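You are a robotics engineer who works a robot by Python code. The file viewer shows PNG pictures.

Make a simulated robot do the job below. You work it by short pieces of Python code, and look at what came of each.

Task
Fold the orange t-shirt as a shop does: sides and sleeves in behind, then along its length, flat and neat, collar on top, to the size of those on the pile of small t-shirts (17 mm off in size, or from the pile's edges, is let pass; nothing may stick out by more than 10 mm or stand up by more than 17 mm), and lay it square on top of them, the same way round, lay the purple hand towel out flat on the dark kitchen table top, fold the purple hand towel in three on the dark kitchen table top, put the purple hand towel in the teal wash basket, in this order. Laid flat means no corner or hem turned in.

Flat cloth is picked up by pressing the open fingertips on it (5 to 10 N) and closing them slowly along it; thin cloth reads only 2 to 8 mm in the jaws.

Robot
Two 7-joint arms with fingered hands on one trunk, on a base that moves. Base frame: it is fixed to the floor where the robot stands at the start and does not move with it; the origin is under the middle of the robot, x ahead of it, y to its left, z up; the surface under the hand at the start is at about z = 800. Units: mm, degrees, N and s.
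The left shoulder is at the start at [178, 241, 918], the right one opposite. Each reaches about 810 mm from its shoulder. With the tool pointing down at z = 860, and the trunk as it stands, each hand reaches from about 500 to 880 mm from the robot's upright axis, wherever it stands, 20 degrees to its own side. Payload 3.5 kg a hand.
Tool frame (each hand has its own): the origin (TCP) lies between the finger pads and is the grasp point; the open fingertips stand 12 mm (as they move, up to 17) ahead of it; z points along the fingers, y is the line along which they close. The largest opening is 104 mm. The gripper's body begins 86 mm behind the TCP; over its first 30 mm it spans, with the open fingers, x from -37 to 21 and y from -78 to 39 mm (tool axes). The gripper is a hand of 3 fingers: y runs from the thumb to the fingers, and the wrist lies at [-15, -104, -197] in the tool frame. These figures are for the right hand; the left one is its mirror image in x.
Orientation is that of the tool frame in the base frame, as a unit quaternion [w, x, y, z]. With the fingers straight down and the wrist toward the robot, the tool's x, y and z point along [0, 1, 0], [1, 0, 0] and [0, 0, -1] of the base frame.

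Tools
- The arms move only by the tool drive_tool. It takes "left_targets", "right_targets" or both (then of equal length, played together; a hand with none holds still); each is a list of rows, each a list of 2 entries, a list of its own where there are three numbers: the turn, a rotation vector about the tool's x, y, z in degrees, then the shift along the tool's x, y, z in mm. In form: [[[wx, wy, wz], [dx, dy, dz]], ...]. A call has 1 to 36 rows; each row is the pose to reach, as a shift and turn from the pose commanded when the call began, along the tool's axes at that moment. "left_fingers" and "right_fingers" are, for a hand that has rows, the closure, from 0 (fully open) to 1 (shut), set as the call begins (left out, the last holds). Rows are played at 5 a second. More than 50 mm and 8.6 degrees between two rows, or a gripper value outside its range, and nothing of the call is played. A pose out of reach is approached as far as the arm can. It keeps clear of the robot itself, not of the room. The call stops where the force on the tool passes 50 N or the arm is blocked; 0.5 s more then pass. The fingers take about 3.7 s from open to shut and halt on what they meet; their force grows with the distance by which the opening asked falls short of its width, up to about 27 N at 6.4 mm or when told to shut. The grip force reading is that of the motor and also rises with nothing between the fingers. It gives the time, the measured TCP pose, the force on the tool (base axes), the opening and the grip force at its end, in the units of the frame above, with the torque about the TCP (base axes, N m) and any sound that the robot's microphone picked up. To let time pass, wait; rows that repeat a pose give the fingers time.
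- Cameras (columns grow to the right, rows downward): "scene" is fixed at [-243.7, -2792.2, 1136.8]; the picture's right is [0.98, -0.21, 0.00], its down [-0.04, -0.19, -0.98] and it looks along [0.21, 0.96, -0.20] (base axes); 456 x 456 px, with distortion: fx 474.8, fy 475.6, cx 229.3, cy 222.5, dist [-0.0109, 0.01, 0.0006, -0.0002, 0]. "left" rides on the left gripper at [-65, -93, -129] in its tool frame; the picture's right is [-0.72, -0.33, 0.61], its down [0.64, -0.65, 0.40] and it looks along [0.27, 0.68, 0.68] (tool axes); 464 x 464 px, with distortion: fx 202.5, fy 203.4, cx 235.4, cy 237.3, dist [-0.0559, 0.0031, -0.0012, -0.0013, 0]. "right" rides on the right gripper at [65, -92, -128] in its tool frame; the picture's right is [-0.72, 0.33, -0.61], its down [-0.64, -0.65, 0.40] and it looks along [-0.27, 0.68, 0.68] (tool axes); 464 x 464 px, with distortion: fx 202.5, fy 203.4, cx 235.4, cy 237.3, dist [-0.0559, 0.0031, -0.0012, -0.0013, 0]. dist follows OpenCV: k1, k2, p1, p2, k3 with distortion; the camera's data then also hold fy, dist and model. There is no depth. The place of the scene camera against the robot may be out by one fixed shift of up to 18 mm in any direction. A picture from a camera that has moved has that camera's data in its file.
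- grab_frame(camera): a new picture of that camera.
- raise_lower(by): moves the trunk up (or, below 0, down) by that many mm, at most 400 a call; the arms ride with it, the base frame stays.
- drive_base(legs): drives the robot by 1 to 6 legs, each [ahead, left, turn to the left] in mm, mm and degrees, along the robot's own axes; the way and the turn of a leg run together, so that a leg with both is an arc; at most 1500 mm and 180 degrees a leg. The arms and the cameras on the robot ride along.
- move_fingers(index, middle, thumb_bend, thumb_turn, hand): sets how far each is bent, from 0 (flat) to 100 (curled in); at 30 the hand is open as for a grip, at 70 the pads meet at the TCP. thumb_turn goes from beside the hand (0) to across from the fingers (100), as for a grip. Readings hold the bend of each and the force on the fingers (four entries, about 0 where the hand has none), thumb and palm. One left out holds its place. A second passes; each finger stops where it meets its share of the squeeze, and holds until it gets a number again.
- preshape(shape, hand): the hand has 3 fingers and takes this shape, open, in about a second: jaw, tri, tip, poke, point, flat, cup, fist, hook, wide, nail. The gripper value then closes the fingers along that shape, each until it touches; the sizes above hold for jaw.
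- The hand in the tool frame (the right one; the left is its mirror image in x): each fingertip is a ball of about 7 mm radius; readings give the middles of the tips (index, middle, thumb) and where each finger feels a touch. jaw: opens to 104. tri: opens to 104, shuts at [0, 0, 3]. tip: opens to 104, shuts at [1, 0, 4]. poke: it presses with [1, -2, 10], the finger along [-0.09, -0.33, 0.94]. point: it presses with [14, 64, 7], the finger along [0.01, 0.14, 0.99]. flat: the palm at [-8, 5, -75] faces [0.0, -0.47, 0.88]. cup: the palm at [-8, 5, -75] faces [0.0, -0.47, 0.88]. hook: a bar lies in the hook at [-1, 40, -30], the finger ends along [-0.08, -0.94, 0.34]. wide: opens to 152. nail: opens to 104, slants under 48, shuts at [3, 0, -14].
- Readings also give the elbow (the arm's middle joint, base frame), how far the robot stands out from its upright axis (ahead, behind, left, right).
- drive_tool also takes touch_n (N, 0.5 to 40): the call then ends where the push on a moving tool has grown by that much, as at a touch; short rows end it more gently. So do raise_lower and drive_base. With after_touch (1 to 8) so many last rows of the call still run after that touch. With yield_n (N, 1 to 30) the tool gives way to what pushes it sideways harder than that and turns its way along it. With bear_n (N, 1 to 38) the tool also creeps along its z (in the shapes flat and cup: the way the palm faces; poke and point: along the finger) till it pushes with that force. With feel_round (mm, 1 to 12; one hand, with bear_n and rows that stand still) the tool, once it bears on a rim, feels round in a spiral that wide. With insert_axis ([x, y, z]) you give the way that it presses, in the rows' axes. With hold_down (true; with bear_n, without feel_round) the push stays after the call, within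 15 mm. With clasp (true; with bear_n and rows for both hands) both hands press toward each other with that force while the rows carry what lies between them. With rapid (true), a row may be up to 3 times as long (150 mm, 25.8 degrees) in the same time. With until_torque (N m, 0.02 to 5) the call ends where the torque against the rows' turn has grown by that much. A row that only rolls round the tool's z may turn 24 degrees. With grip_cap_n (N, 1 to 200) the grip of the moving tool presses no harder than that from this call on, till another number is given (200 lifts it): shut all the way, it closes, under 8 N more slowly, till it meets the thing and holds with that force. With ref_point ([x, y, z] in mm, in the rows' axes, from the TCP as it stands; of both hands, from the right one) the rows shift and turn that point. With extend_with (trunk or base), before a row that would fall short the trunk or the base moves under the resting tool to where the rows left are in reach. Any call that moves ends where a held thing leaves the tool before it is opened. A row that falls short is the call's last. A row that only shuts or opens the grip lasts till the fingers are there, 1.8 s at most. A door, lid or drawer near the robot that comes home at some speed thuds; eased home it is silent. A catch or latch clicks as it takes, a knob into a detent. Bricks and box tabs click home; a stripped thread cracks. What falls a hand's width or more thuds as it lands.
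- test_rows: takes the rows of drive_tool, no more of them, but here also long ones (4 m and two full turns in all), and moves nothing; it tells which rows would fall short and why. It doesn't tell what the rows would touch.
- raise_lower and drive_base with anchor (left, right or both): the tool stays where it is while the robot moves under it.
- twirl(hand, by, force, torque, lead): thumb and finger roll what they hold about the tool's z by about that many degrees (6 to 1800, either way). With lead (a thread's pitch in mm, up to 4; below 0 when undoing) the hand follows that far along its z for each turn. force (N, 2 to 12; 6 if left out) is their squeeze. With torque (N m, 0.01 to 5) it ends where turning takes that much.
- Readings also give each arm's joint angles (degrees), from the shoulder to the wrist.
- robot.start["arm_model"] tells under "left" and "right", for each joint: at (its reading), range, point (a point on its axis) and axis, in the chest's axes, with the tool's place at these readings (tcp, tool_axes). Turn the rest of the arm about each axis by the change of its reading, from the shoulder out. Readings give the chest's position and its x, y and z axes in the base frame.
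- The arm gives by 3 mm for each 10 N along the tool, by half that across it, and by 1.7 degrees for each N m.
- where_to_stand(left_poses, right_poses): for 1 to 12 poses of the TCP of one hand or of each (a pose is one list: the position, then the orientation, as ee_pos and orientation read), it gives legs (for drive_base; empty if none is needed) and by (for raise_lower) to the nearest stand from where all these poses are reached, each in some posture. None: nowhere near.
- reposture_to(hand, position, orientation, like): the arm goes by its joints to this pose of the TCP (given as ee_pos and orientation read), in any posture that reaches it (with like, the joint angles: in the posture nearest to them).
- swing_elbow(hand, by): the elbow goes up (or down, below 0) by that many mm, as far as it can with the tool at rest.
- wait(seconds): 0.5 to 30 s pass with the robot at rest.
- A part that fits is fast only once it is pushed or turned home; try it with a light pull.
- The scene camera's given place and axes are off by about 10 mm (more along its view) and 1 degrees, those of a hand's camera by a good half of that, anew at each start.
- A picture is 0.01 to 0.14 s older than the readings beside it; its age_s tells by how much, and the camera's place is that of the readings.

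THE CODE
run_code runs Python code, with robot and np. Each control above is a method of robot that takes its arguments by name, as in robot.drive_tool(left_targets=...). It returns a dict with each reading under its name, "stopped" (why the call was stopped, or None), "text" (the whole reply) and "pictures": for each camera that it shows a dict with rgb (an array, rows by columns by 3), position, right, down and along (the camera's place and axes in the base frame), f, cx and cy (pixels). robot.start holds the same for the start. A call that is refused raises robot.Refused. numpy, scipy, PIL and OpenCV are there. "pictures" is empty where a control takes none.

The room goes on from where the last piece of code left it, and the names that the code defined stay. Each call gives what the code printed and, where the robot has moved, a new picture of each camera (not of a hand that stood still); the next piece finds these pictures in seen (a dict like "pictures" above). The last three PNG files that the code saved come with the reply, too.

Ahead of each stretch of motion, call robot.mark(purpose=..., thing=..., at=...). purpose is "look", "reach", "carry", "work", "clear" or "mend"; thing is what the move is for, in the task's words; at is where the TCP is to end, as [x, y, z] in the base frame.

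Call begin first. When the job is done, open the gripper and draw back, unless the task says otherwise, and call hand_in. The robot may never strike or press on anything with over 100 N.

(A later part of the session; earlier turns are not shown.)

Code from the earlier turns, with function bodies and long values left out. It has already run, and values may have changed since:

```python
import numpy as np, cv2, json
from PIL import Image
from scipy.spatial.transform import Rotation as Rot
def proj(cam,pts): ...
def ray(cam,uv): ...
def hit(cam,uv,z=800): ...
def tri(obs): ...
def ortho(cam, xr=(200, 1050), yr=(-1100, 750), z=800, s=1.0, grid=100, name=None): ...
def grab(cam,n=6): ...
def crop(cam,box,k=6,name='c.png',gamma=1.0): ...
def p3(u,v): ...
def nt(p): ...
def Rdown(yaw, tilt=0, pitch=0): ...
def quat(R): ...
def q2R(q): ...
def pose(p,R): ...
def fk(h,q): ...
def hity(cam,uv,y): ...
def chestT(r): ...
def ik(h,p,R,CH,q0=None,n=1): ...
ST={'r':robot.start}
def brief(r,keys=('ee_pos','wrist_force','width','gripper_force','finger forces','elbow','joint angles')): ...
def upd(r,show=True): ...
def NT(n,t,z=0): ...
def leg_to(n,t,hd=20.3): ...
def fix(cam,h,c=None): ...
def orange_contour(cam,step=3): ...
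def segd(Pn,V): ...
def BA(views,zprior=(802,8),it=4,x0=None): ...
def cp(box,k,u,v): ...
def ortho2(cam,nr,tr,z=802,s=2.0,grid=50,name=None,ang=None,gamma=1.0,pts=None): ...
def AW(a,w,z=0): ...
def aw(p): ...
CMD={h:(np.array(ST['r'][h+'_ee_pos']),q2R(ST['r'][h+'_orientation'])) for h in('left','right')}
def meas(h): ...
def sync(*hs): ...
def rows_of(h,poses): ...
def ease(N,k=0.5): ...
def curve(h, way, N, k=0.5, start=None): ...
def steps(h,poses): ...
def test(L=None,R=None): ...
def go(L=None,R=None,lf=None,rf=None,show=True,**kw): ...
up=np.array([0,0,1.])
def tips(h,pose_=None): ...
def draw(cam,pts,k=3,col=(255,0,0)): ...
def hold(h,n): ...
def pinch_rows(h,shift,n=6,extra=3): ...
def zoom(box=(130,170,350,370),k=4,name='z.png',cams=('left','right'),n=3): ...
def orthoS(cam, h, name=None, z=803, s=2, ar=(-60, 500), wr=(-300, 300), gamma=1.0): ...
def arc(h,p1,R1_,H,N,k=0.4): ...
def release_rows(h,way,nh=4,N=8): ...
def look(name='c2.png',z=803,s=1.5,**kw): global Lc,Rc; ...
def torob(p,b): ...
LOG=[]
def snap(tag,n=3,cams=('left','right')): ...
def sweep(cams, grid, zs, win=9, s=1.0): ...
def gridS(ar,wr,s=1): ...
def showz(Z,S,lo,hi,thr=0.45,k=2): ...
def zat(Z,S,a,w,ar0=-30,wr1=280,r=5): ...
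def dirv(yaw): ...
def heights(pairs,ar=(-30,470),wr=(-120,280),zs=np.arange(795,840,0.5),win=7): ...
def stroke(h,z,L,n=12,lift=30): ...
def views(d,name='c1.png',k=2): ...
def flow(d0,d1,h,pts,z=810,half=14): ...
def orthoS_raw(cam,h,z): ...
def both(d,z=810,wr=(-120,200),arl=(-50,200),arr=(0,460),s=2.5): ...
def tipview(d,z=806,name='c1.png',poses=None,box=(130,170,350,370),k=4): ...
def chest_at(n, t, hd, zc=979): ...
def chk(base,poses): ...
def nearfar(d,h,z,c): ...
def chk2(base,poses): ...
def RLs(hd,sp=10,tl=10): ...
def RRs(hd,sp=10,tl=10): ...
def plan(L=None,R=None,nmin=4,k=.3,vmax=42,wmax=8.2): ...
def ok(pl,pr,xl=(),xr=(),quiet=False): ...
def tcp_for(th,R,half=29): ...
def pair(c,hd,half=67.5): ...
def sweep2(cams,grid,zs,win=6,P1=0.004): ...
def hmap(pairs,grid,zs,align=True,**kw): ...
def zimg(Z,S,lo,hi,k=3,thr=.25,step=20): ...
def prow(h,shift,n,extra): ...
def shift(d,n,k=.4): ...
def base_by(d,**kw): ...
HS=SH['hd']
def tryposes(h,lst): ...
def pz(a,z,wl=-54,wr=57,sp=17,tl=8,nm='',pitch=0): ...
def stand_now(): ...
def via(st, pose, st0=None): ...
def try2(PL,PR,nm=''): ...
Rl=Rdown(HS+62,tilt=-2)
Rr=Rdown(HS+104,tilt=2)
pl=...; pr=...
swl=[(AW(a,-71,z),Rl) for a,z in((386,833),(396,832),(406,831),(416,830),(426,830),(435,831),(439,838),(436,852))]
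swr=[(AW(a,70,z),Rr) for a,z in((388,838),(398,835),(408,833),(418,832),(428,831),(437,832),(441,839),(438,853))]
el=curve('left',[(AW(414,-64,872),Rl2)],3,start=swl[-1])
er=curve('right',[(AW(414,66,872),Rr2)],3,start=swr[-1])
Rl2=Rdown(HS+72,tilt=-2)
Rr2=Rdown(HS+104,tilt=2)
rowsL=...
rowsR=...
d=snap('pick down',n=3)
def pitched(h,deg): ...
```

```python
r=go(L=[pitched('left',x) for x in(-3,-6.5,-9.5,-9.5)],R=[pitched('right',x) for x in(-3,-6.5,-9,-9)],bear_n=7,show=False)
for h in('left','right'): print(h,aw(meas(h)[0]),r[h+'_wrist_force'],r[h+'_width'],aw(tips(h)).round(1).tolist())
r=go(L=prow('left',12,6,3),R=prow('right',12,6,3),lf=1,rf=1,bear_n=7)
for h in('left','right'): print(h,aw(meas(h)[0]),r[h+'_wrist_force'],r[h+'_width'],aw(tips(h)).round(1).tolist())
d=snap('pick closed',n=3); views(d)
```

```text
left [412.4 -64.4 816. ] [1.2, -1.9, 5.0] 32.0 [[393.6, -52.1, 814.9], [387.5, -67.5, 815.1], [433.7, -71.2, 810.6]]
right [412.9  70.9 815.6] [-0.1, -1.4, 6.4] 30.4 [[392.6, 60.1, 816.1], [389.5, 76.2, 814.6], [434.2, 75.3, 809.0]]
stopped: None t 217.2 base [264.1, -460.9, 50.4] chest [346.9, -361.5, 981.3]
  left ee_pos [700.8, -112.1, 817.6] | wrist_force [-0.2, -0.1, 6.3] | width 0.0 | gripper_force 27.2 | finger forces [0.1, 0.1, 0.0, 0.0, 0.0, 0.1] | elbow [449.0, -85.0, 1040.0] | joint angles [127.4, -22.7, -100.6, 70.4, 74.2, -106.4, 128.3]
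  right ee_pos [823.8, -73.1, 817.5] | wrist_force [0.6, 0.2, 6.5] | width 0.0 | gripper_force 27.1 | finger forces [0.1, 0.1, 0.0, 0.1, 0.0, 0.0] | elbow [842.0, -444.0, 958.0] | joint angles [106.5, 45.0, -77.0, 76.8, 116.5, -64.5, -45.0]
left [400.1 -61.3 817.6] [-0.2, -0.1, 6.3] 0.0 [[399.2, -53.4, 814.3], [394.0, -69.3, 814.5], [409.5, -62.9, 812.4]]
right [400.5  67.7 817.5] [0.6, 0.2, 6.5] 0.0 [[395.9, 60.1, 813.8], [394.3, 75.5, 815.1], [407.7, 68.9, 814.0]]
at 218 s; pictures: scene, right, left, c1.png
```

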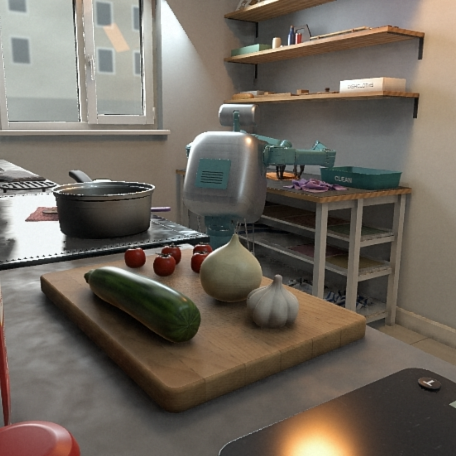

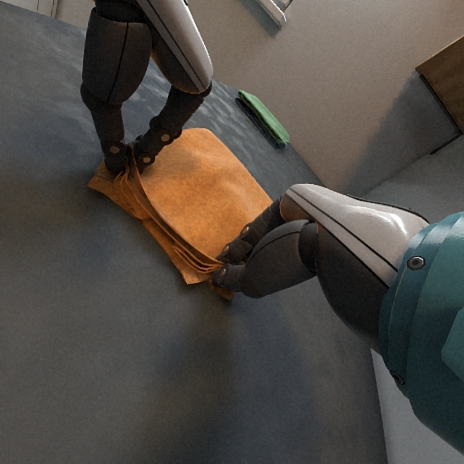

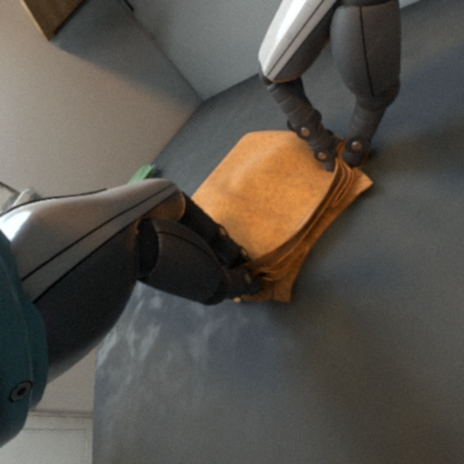

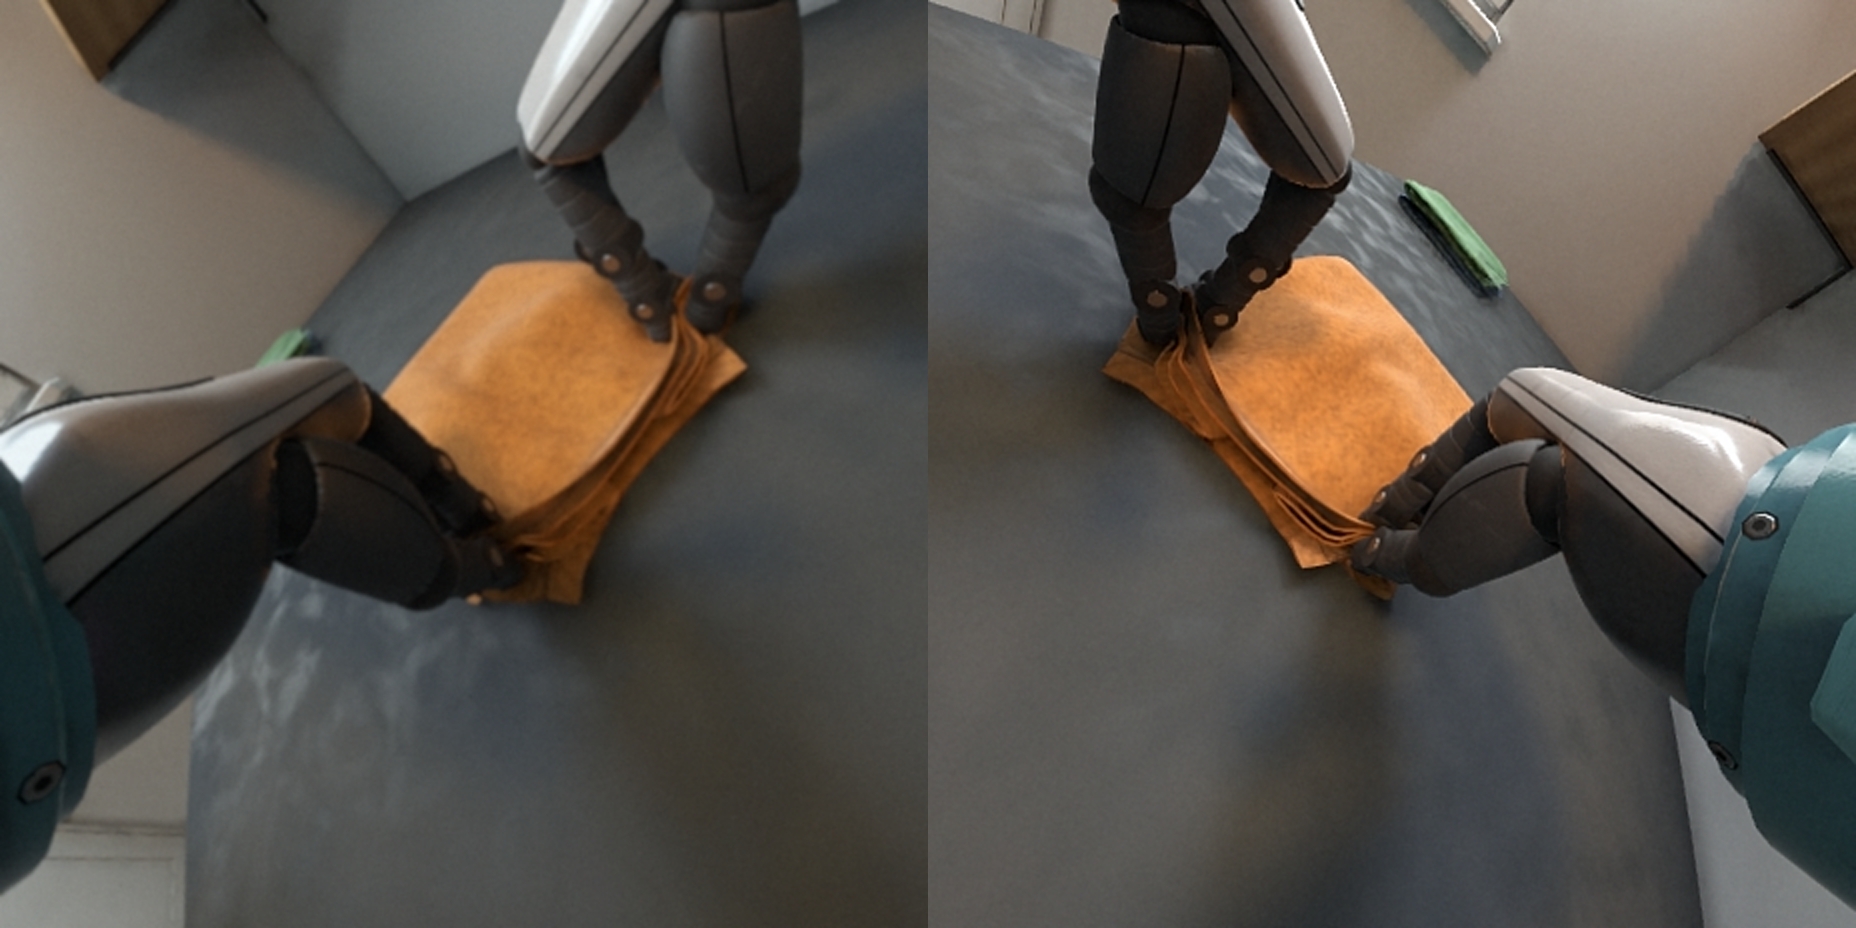

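```python
c=grab('left',6); c2=grab('right',6)
f=lambda im,b,k=7:cv2.resize((255*(im['rgb'][b[1]:b[3],b[0]:b[2]]/255.)**0.7).astype(np.uint8),None,fx=k,fy=k,interpolation=cv2.INTER_CUBIC)
Image.fromarray(np.vstack([np.hstack([f(c,(280,115,400,215)),f(c2,(70,120,190,220))]),np.hstack([f(c,(200,225,320,325)),f(c2,(150,220,270,320))])])).save('c2.png')
```

```text
at 219 s; pictures: c2.png
```

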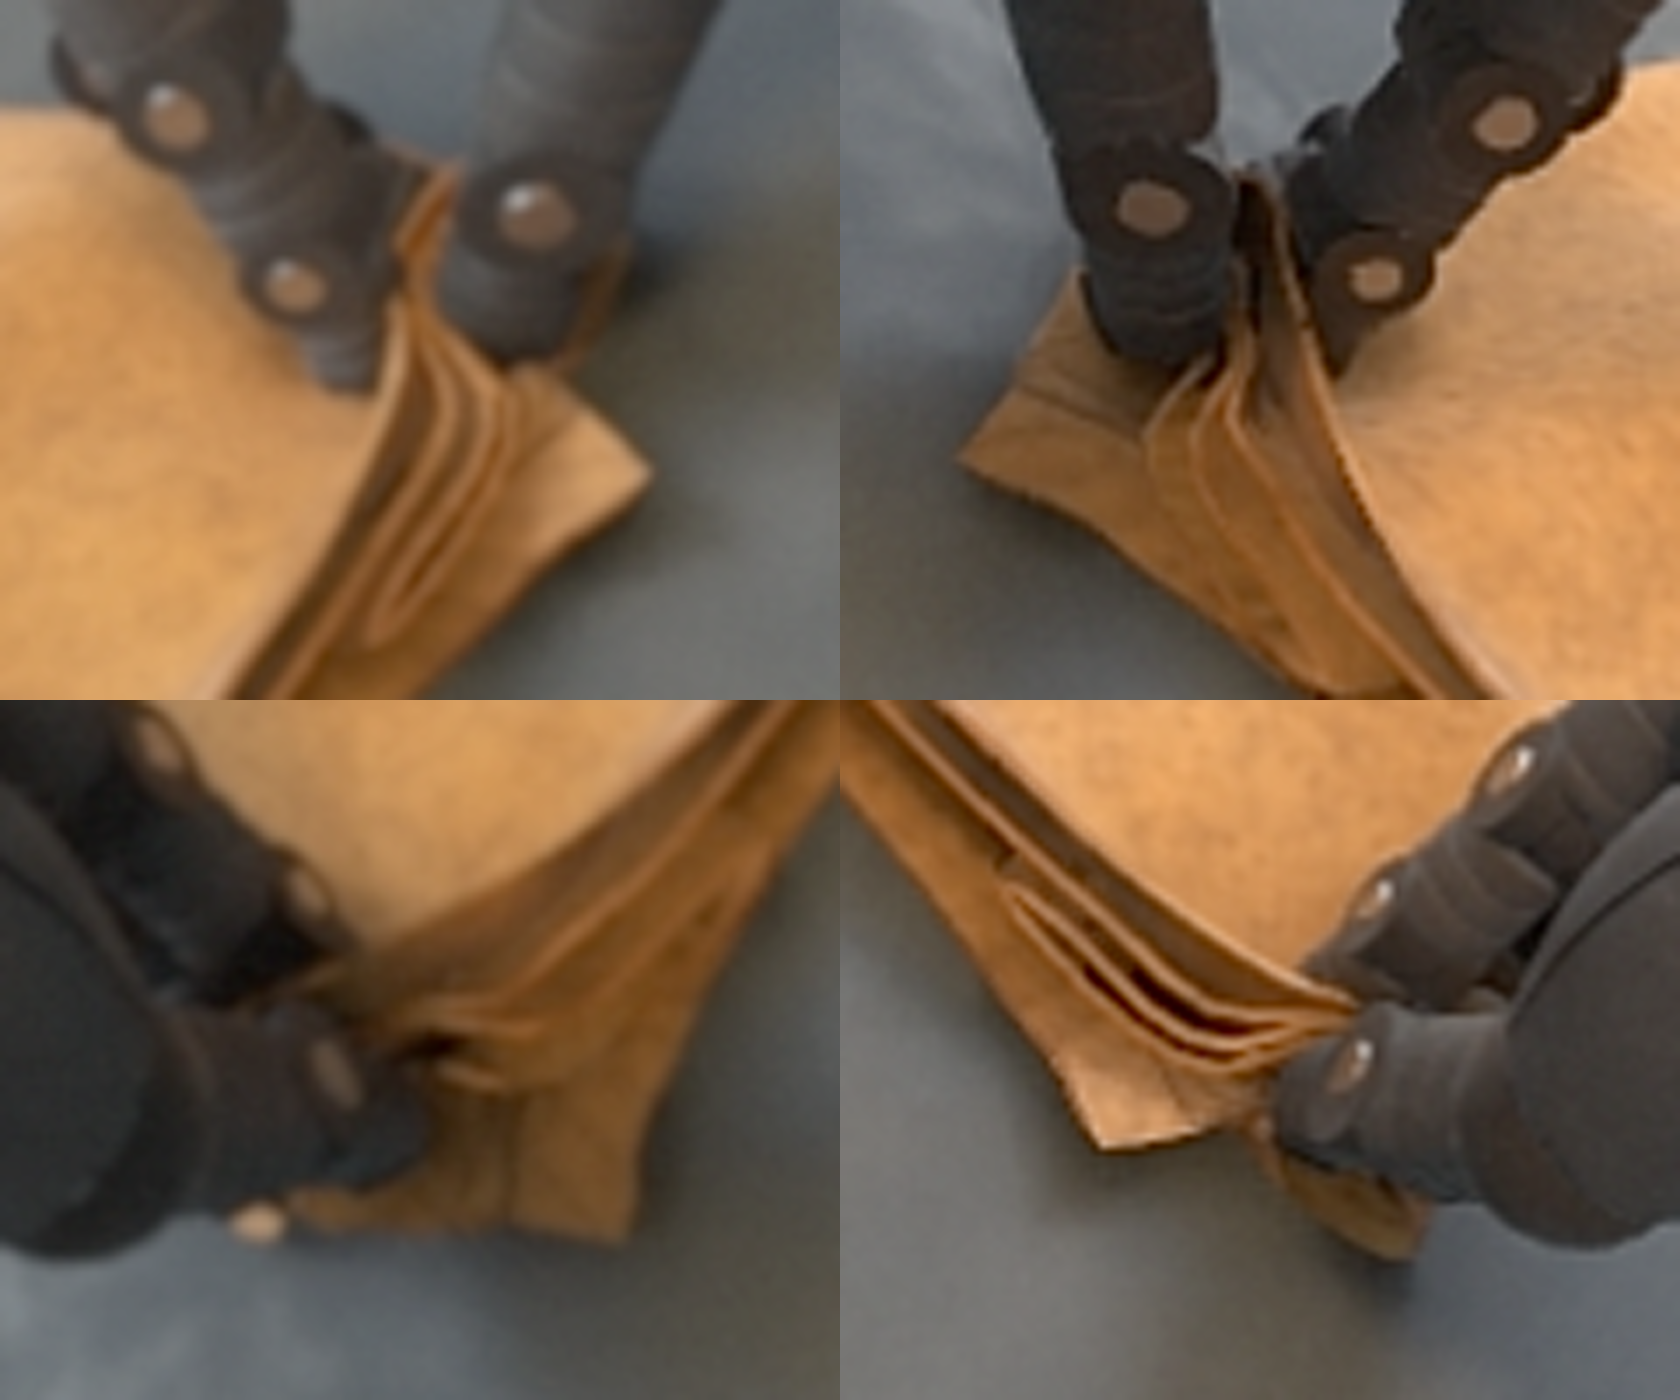

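```python
def corner_pose(h,F,sp,pitch,half=25,zth=809.5,dz=0):
    R=Rdown(HS+90+(-sp if h=='left' else sp),pitch=pitch)
    p=AW(F[0],F[1],0)-R@np.array([0,half,3.5]); p[2]=zth-(R@np.array([0,-half,3.]))[2]+dz
    return p,R
for sp,pt in((35,-20),(35,-16),(42,-20),(28,-18),(42,-16)):
    a=corner_pose('left',(393,-54),sp,pt); b=corner_pose('right',(395,65),sp,pt)
    try2([a],None,('L',sp,pt)); try2(None,[b],('R',sp,pt))
for st in[(87,-524,50.4),(70,-570,50.4),(60,-600,50.4),(75,-570,45)]:
    chk2(st,[('L','left')+corner_pose('left',(393,-54),35,-20),('R','right')+corner_pose('right',(395,65),35,-20)])
print([j['range'] for j in robot.start['arm_model']['left']['joints']] if 'joints' in robot.start['arm_model']['left'] else robot.start['arm_model']['left'])
```

```text
('L', 35, -20) OK
('R', 35, -20) OK
('L', 35, -16) OK
('R', 35, -16) OK
('L', 42, -20) OK
('R', 42, -20) OK
('L', 28, -18) left hand would fall short: row 1 (row 1: joint 2, 6 at its end (1 is at the shoulder); short by 7.0 mm and 6.0 degrees; no clear posture reaches the last pose from here; it does with the base -71.0 mm ahead and -71.0 to the left; it does with the tool turned by [-15.0, 3.0, 0.0] degrees about the base axes; with extend_with the robot looks for a place from which the rows are in reach)
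('R', 28, -18) OK
('L', 42, -16) OK
('R', 42, -16) OK
(87, -524, 50.4) L:0(j2 -23 j4 85,j6 -108,j7 125,el t -235 z 1045) R:0(j2 38 j4 55,j6 -85,j7 -77,el t -673 z 938)
(70, -570, 50.4) L:0(j2 -17 j4 87,j6 -101,j7 124,el t -251 z 1060) R:0(j2 24 j4 33,j6 -90,j7 -83,el t -645 z 952)
(60, -600, 50.4) L:0(j2 -13 j4 88,j6 -99,j7 121,el t -257 z 1056) R:8(j2 12 j4 11,j6 -95,j7 -90,el t -614 z 971)
(75, -570, 45) L:0(j2 -9 j4 96,j6 -105,j7 129,el t -239 z 1064) R:5(j2 7 j4 11,j6 -95,j7 -91,el t -610 z 971)
{'at': [161.85, 74.16, -70.3, 109.67, 102.33, -115.08, 38.5], 'range': [[-66.0, 170.0], [-23.0, 147.0], [-147.0, 147.0], [2.0, 144.0], [-164.0, 164.0], [-115.0, 115.0], [-172.0, 172.0]], 'point': [[20.0, 173.5, 0.0], [20.0, 240.5, 0.0], [27.7, 327.6, 23.5], [44.6, 523.3, 106.0], [40.7, 496.4, 195.6], [28.5, 389.3, 351.2], [77.7, 389.3, 326.7]], 'axis': [[0.0, -1.0, 0.0], [-0.9502, 0.0, 0.3115], [-0.085, -0.962, -0.2594], [0.9956, -0.092, 0.0149], [0.0646, 0.5659, -0.822], [-0.2782, -0.7808, -0.5594], [-0.8954, 0.0, 0.4453]], 'slides': [False, False, False, False, False, False, False], 'tcp': [210.1, 374.3, 221.4], 'tool_axes': [[0.0012, 1.0, 0.0025], [0.8945, -0.0022, 0.4471], [0.4471, 0.0017, -0.8945]]}
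at 219 s; pictures: scene
```

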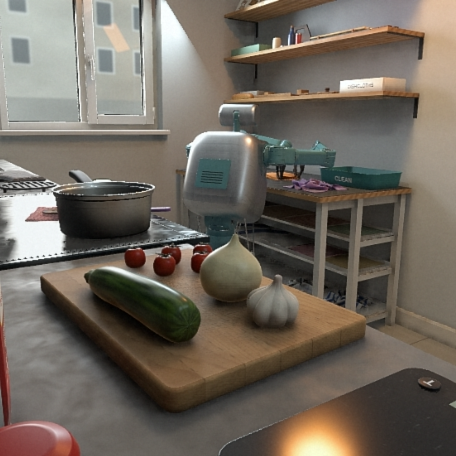

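```python
tags={x['tag']:i for i,x in enumerate(LOG)}
sel=[('far flap up','right'),('far flap out','right'),('near raised','left'),('far rel b','right'),('near raised2','left'),('far refolded','right')]
ims=[]
for t_,h in sel:
    im=cv2.resize(LOG[tags[t_]][h]['rgb'],None,fx=1.4,fy=1.4,interpolation=cv2.INTER_CUBIC); cv2.putText(im,t_,(5,20),0,.7,(255,255,255),2); ims.append(im)
Image.fromarray(np.vstack([np.hstack(ims[:3]),np.hstack(ims[3:])])).save('c1.png')
sc=grab('scene',8); crop(sc,(270,120,420,210),k=12,name='c3.png')
```

```text
at 219 s; pictures: c1.png, c3.png
```

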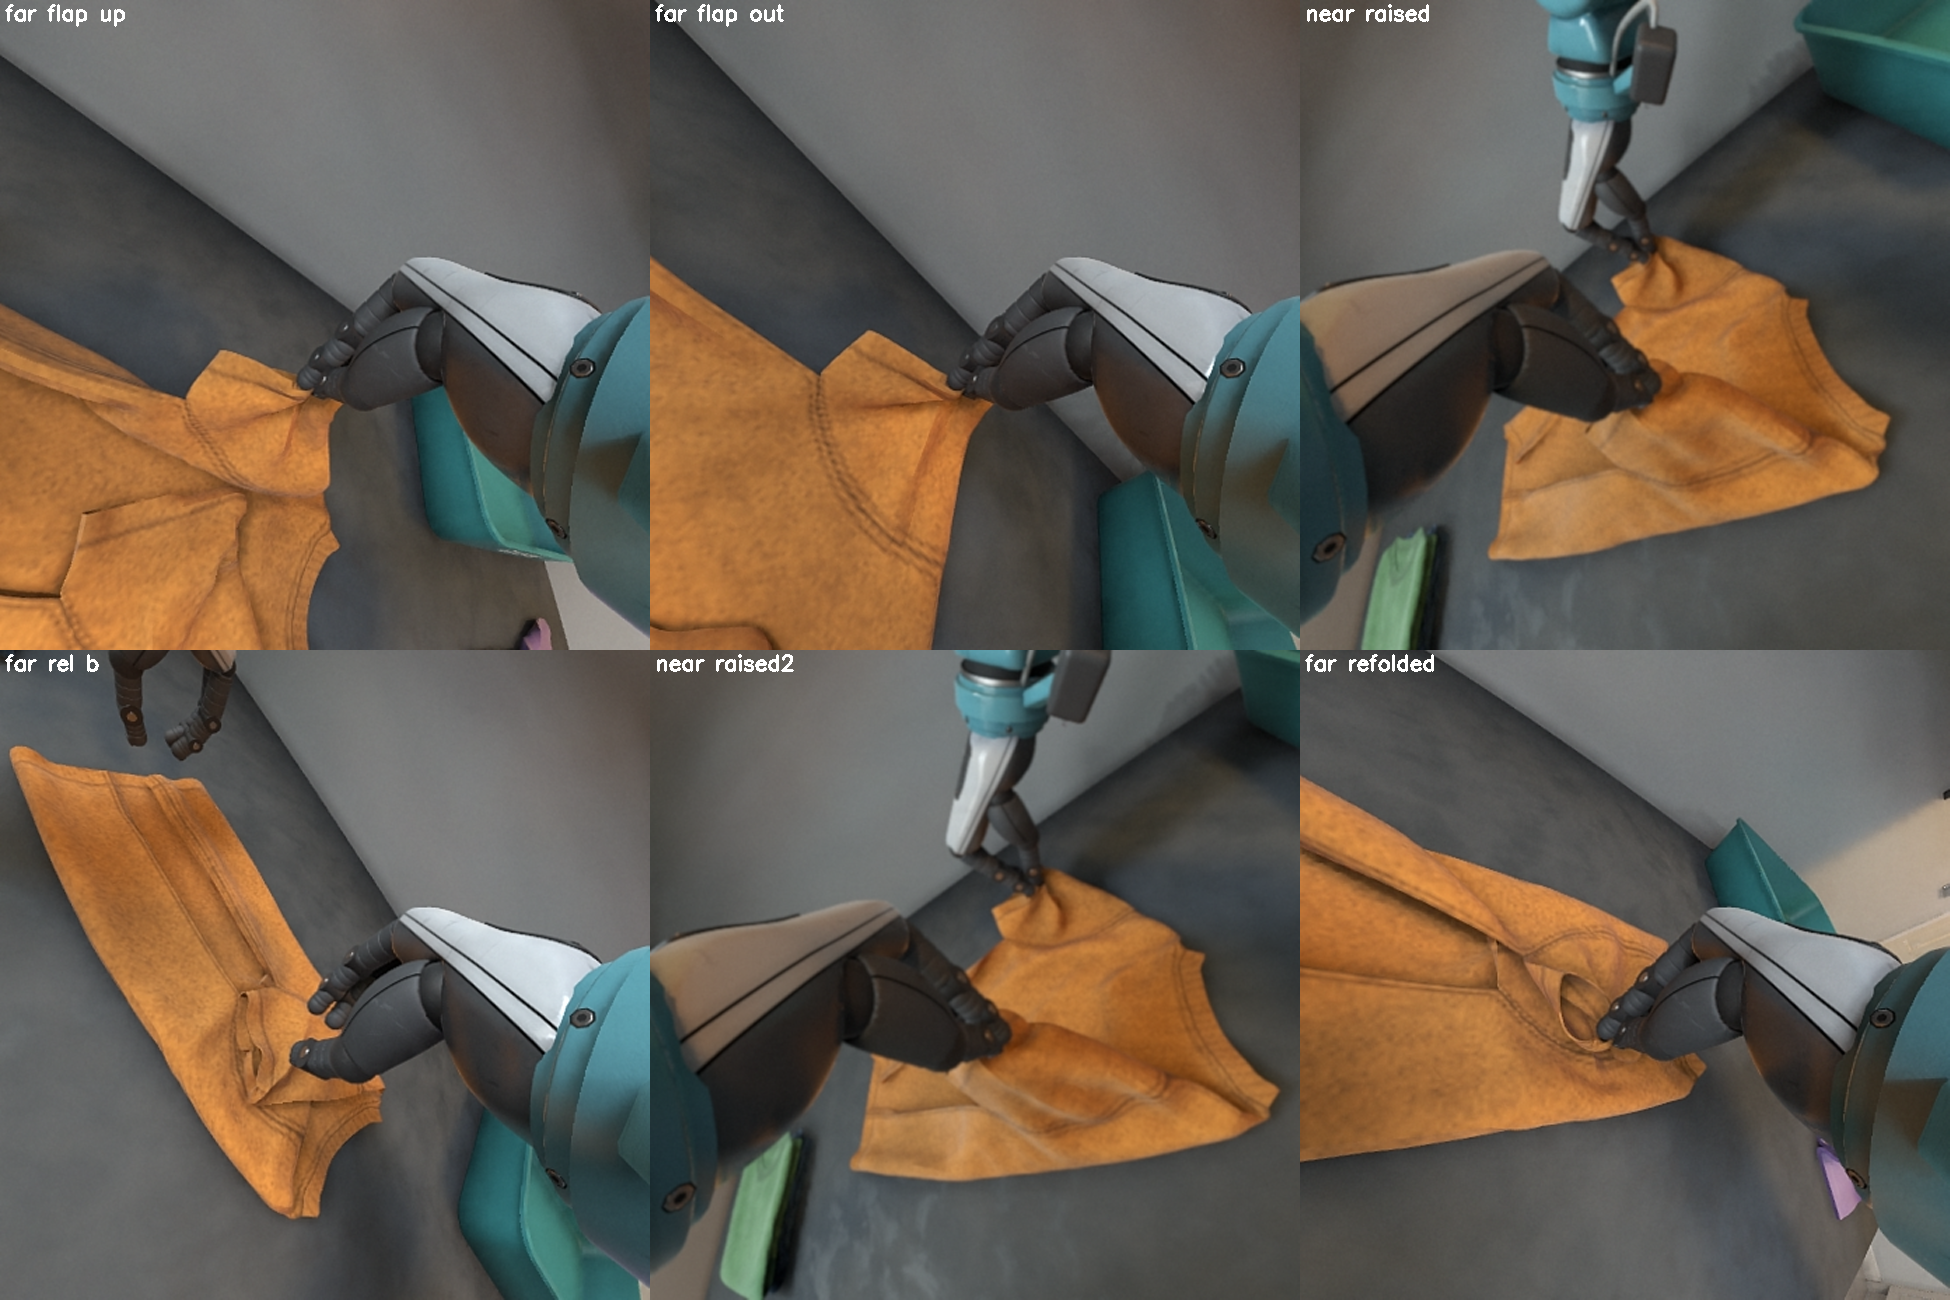

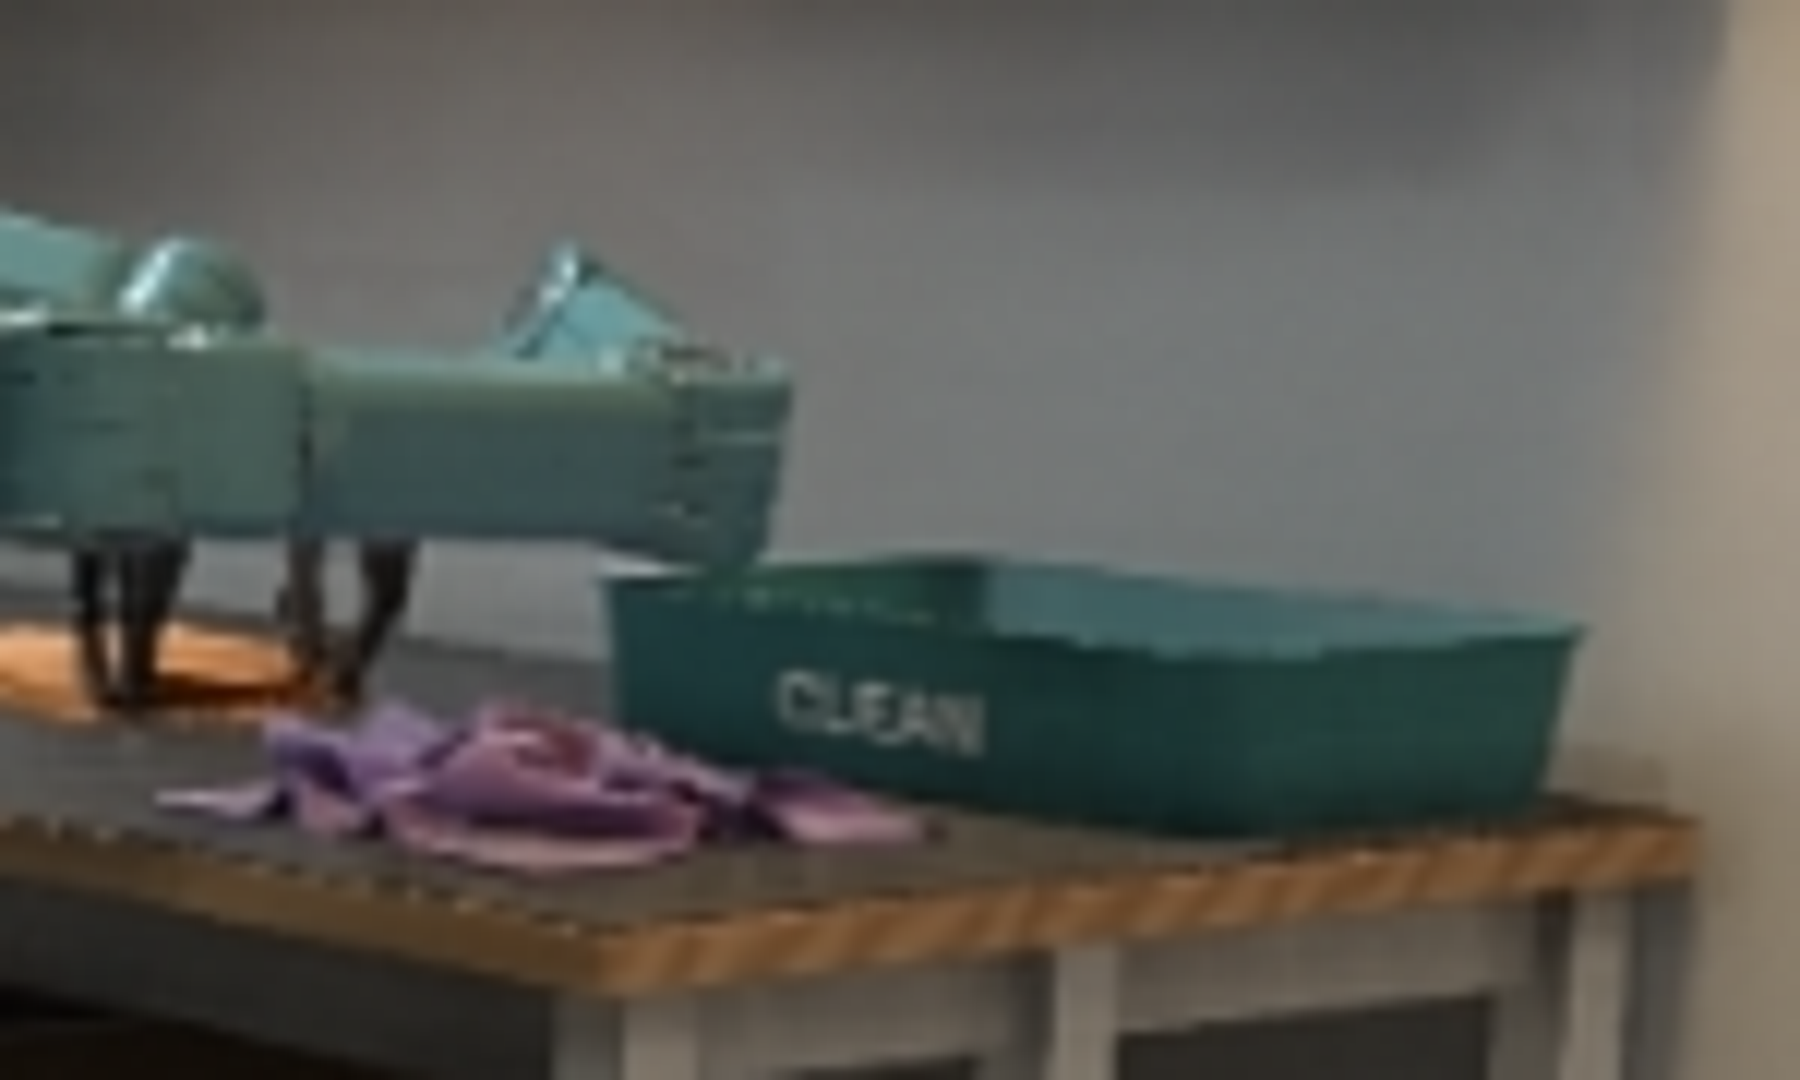

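```python
C=lambda t_,h:fix(LOG[tags[t_]][h],h)
p,e=tri([(C('near raised','left'),(354,14)),(C('far flap out','right'),(362,338.6)),(C('far refolded','right'),(315,121))]); print(nt(p),e)
for z in(895,905,915):
    print(z,[np.round(nt(hit(C(t_,h),[uv],z))[0][:2]).tolist() for t_,h,uv in(('near raised','left',(464,44)),('far flap out','right',(394,463)),('far flap up','right',(330,314)),('far flap up','right',(361,391)),('far flap up','right',(407,400)),('far rel b','right',(373,393)),('far rel b','right',(371,411)),('far rel b','right',(411,463)))])
print('bottom',[np.round(nt(hit(C(t_,h),[uv],798))[0][:2]).tolist() for t_,h,uv in(('far flap up','right',(310,382)),('far rel b','right',(329,405)),('far rel b','right',(380,463)),('near raised','left',(374,66)),('far flap out','right',(321,355)))])
print('scene',[np.round(nt(hit(sc,[uv],905))[0][:2]).tolist() for uv in((270+595/12,120+580/12),(270+1220/12,120+660/12),(270+1590/12,120+630/12),(270+960/12,120+555/12))])
print(nt(np.array(ST['r']['right_elbow'],float)))
```

```text
[ 976.3 -535.7  886.7] [array([0.5, 2. ]), array([ 1.2, -1.3]), array([0.2, 0.2])]
895 [[775.0, -520.0], [825.0, -516.0], [829.0, -492.0], [734.0, -535.0], [736.0, -742.0], [753.0, -505.0], [729.0, -506.0], [746.0, -627.0]]
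905 [[763.0, -508.0], [817.0, -487.0], [819.0, -470.0], [732.0, -509.0], [733.0, -702.0], [738.0, -486.0], [716.0, -486.0], [731.0, -599.0]]
915 [[752.0, -497.0], [809.0, -458.0], [810.0, -448.0], [729.0, -484.0], [730.0, -662.0], [723.0, -466.0], [702.0, -466.0], [716.0, -570.0]]
bottom [[756.0, -567.0], [768.0, -563.0], [798.0, -754.0], [977.0, -550.0], [984.0, -560.0]]
scene [[675.0, -556.0], [630.0, -967.0], [865.0, -965.0], [926.0, -547.0]]
[ 635.7 -708.5  958. ]
at 219 s; pictures: none, as the robot has not moved
```

```python
robot.mark(purpose='mend',thing='folded orange t-shirt at its shoulders',at=AW(413,3,835).tolist())
FL,FR=(393,-55),(395,65)
hl=corner_pose('left',FL,38,-18,dz=17); hr=corner_pose('right',FR,33,-18,dz=17)
ml=(CMD['left'][0]+up*8,CMD['left'][1]); mr=(CMD['right'][0]+up*8,CMD['right'][1])
pl,pr=plan(L=[ml,hl],R=[mr,hr],nmin=8,k=.2)
if ok(pl,pr,quiet=True):
    go(L=pl,R=pr,lf=0.65,rf=0.65); sync()
for h in('left','right'): print(h,aw(meas(h)[0]),aw(tips(h)).round(1).tolist())
d=snap('corner hover',n=4); views(d)
tipview(d,z=800,name='c2.png',box=(60,110,400,350),k=3)
sc=grab('scene',6); crop(sc,(270,120,420,210),k=12,name='c3.png')
```

```text
stopped: None t 220.7 base [264.2, -460.9, 50.4] chest [347.8, -360.8, 980.8]
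  left ee_pos [696.8, -126.3, 834.4] | wrist_force [0.6, 0.4, 1.2] | width 37.2 | gripper_force 0.0 | finger forces [0.0, 0.1, 0.1, 0.0, 0.1, 0.0] | elbow [442.0, -68.0, 1039.0] | joint angles [126.6, -19.3, -97.9, 86.9, 58.7, -108.8, 119.8]
  right ee_pos [838.3, -84.5, 832.9] | wrist_force [0.7, -0.2, 0.0] | width 34.8 | gripper_force 0.1 | finger forces [0.0, 0.0, 0.1, 0.0, 0.0, 0.0] | elbow [834.0, -414.0, 948.0] | joint angles [103.6, 38.8, -68.8, 56.4, 128.9, -83.7, -73.4]
  ! right off by [-0.5 -0.1 -4.2]
left [412.4 -69.4 834.4] [[397.0, -49.2, 838.5], [386.0, -62.4, 838.3], [431.2, -84.5, 824.0]]
right [415.8  78.1 832.9] [[397.1, 59.0, 838.0], [389.2, 74.0, 837.3], [435.8, 90.7, 821.0]]
left [[396.967599087255, -49.21284392348472], [386.0403307145435, -62.37732668437822], [431.214840225956, -84.47618950156023]]
right [[397.06267696119426, 58.95779770992604], [389.23812355389566, 74.02869350803005], [435.7848597102087, 90.71244467967132]]
at 221 s; pictures: scene, right, left, c1.png, c3.png
```

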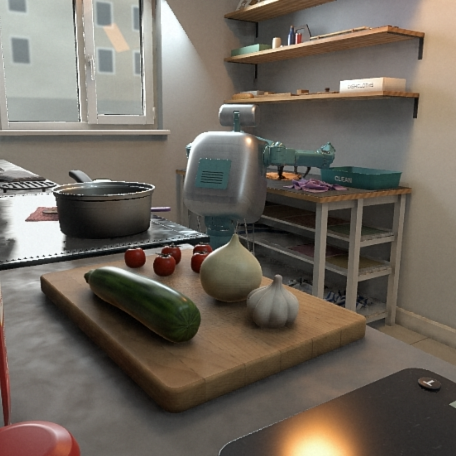

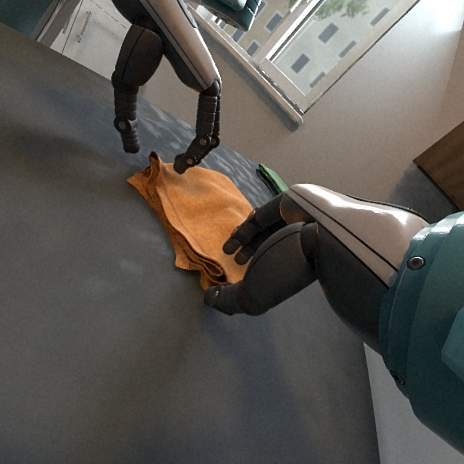

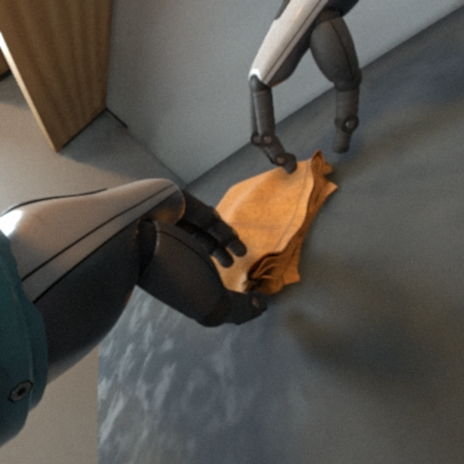

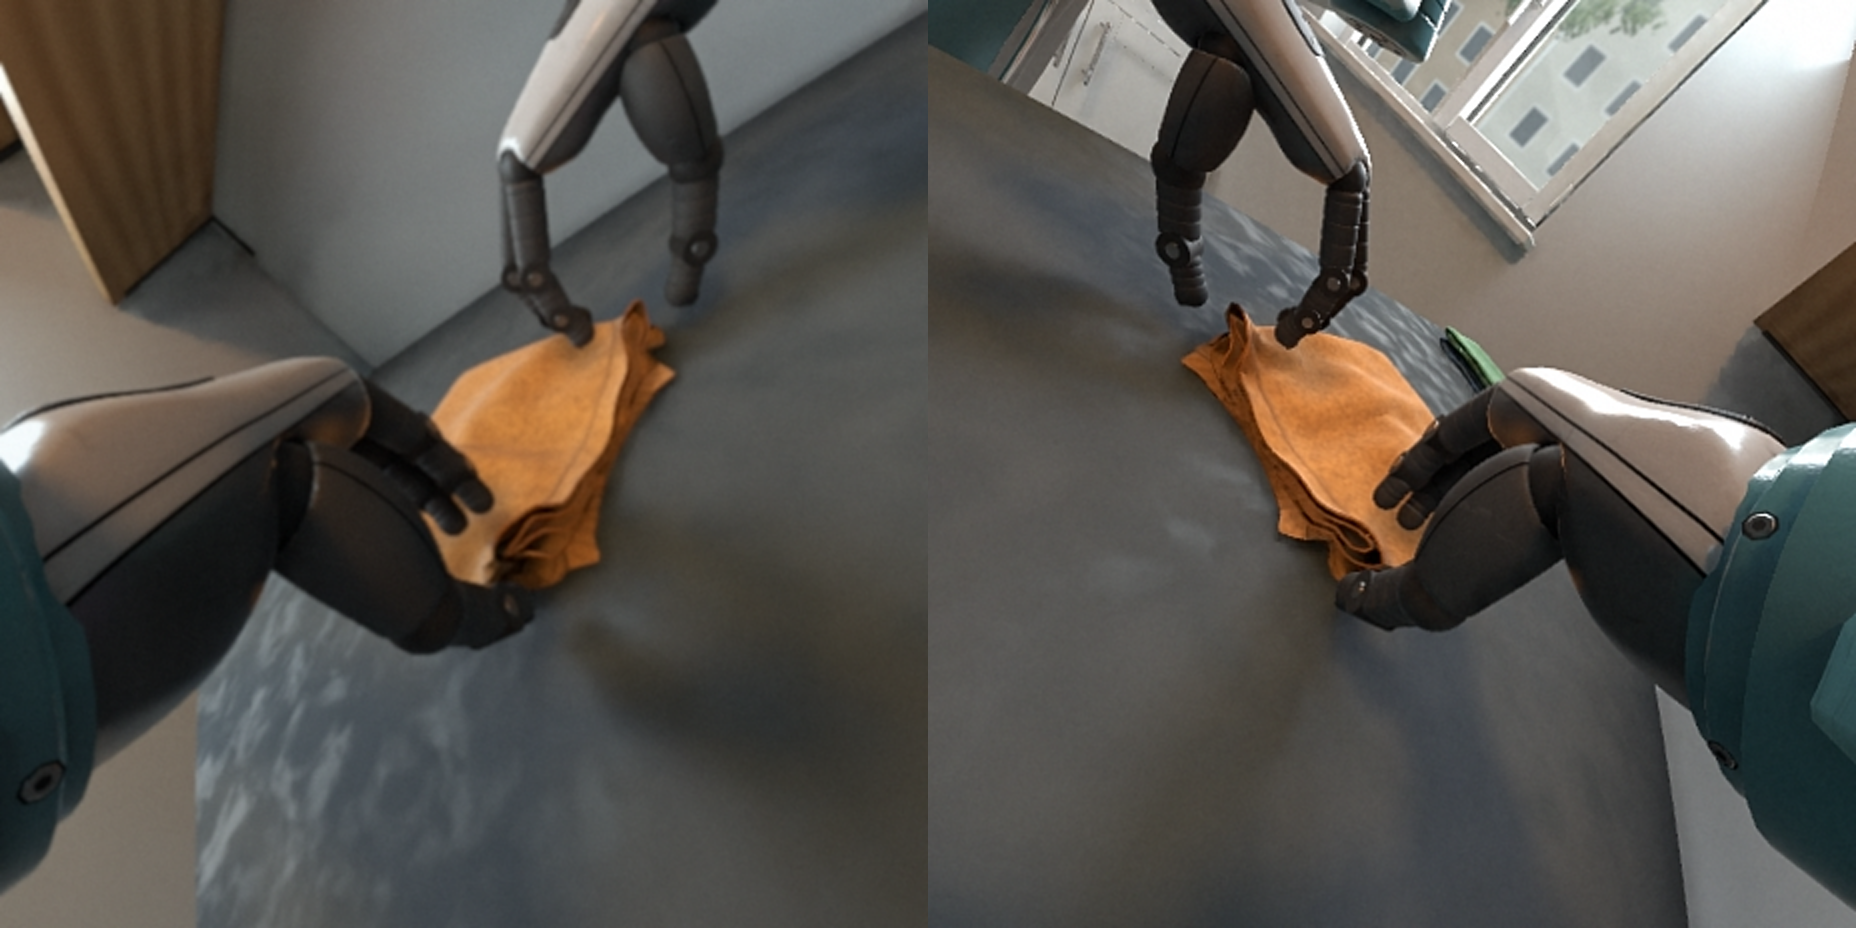

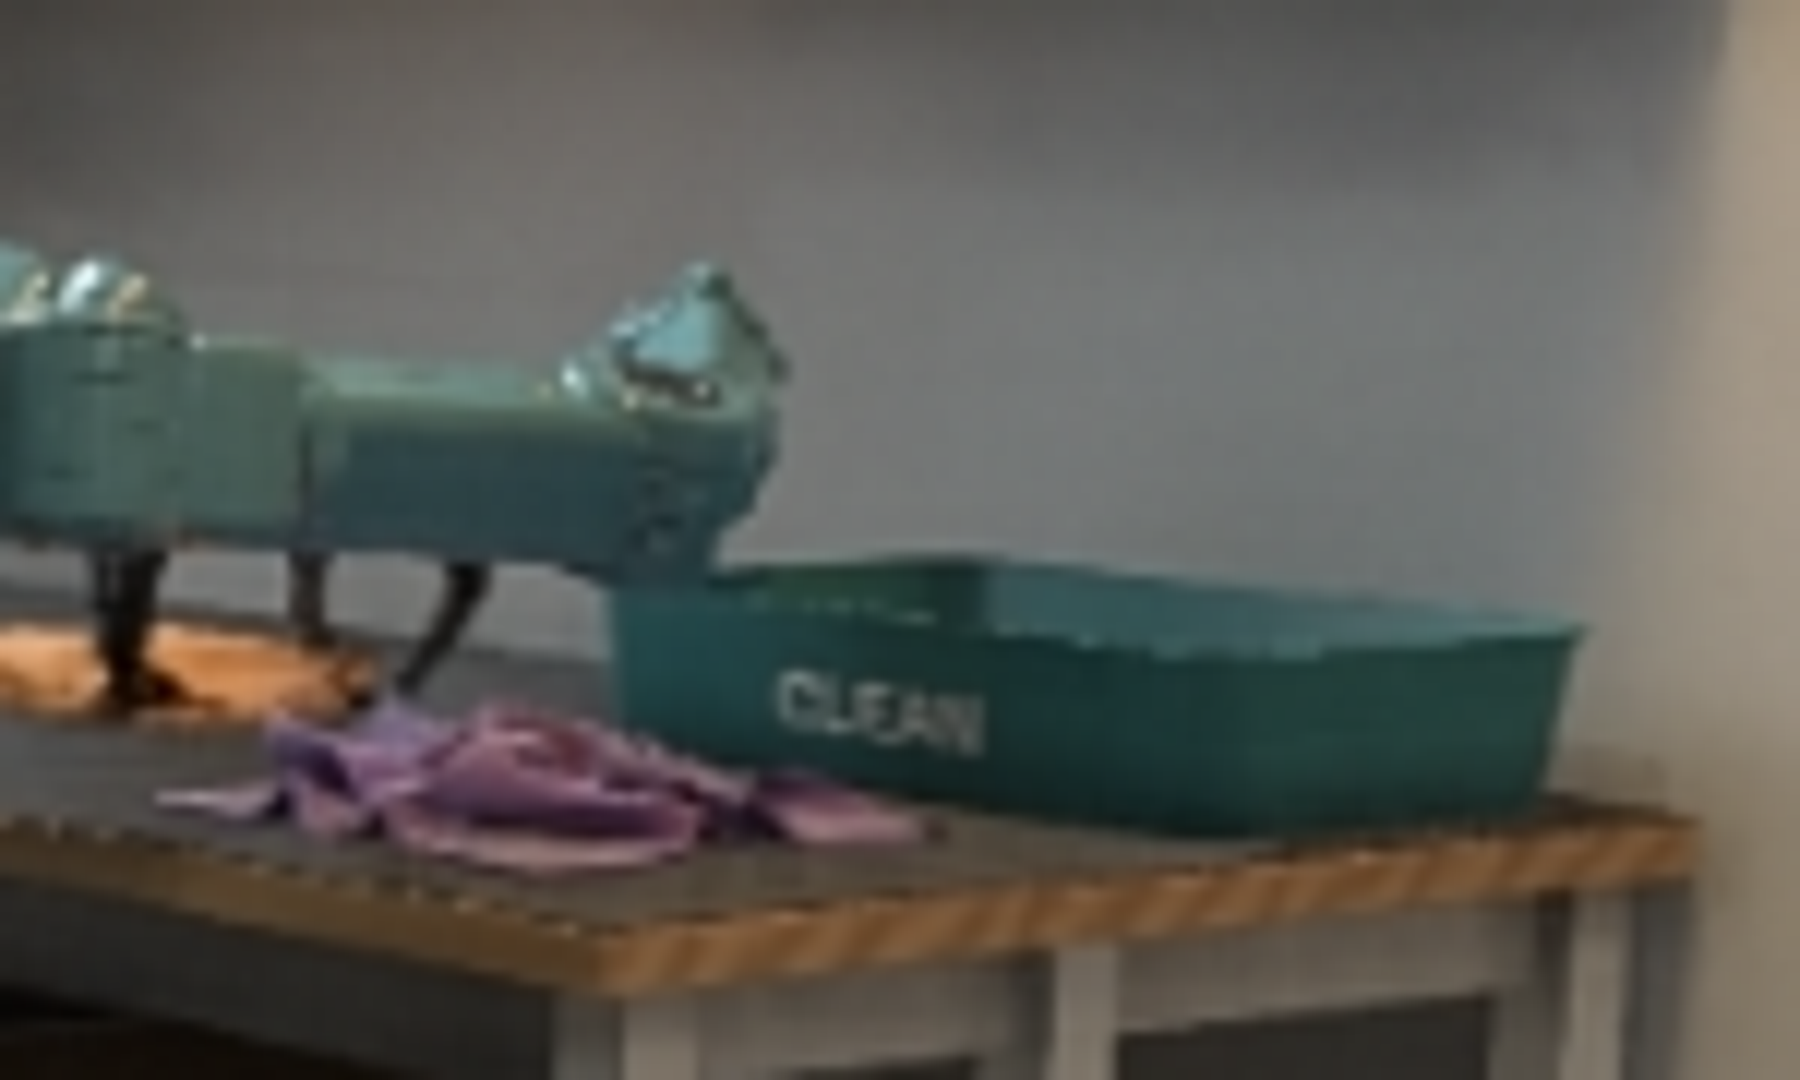

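```python
robot.mark(purpose='reach',thing='folded orange t-shirt at its shoulders',at=AW(400,3,815).tolist())
rows={}
for h in('left','right'):
    p,R=CMD[h]; dz=tips(h)[2,2]-811.5; rows[h]=[(p-up*dz*s_,R) for s_ in ease(4,.5)]
go(L=rows['left'],R=rows['right'],show=False)
r=go(L=hold('left',3),R=hold('right',3),bear_n=6,show=False)
for h in('left','right'): print(h,aw(meas(h)[0]),r[h+'_wrist_force'],r[h+'_width'],aw(tips(h)).round(1).tolist())
d0=snap('corner down',n=2)
for h in('left','right'):
    p,R=CMD[h]; u=R[:,1]*[1,1,0]; u/=np.linalg.norm(u); rows[h]=[(p+(u*17-up*5.5)*min(1,(i+1)/6.5),R) for i in range(9)]
r=go(L=rows['left'],R=rows['right'],lf=1,rf=1)
for h in('left','right'): print(h,aw(meas(h)[0]),r[h+'_wrist_force'],r[h+'_width'],aw(tips(h)).round(1).tolist())
d=snap('corner closed',n=4)
f=lambda im,b,k=6:cv2.resize((255*(im['rgb'][b[1]:b[3],b[0]:b[2]]/255.)**0.7).astype(np.uint8),None,fx=k,fy=k,interpolation=cv2.INTER_CUBIC)
Image.fromarray(np.hstack([f(d['left'],(210,110,370,330),5),f(d['right'],(100,110,260,330),5)])).save('c2.png')
```

```text
left [412.2 -69.1 820.5] [1.1, -0.3, 4.8] 37.2 [[396.8, -48.8, 824.6], [385.8, -62.0, 824.4], [431.0, -84.1, 810.1]]
right [415.   78.2 820.5] [2.0, -2.1, 6.1] 35.2 [[396.2, 59.1, 825.6], [388.4, 74.2, 824.9], [435.0, 90.8, 808.7]]
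stopped: None t 225.0 base [264.2, -460.9, 50.4] chest [346.7, -361.9, 981.5]
  left ee_pos [703.0, -110.5, 817.5] | wrist_force [1.3, -0.8, 8.8] | width 0.0 | gripper_force 26.7 | finger forces [0.0, 0.0, 0.0, 0.1, 0.7, 0.0] | elbow [442.0, -55.0, 1007.0] | joint angles [119.3, -17.5, -96.4, 85.7, 49.9, -110.3, 116.0]
  right ee_pos [823.7, -73.2, 817.3] | wrist_force [0.9, -2.4, 8.6] | width 0.0 | gripper_force 26.8 | finger forces [0.0, 0.0, 0.0, 0.1, 3.7, 0.0] | elbow [832.0, -410.0, 938.0] | joint angles [101.5, 37.7, -68.6, 58.5, 127.4, -80.5, -72.6]
left [399.3 -58.7 817.5] [1.3, -0.8, 8.8] 0.0 [[400.9, -50.6, 814.0], [389.0, -63.4, 815.2], [408.1, -65.1, 810.0]]
right [400.6  67.6 817.3] [0.9, -2.4, 8.6] 0.0 [[401.9, 59.5, 814.1], [390.2, 75.2, 815.0], [408.4, 72.4, 809.7]]
at 225 s; pictures: scene, right, left, c2.png
```

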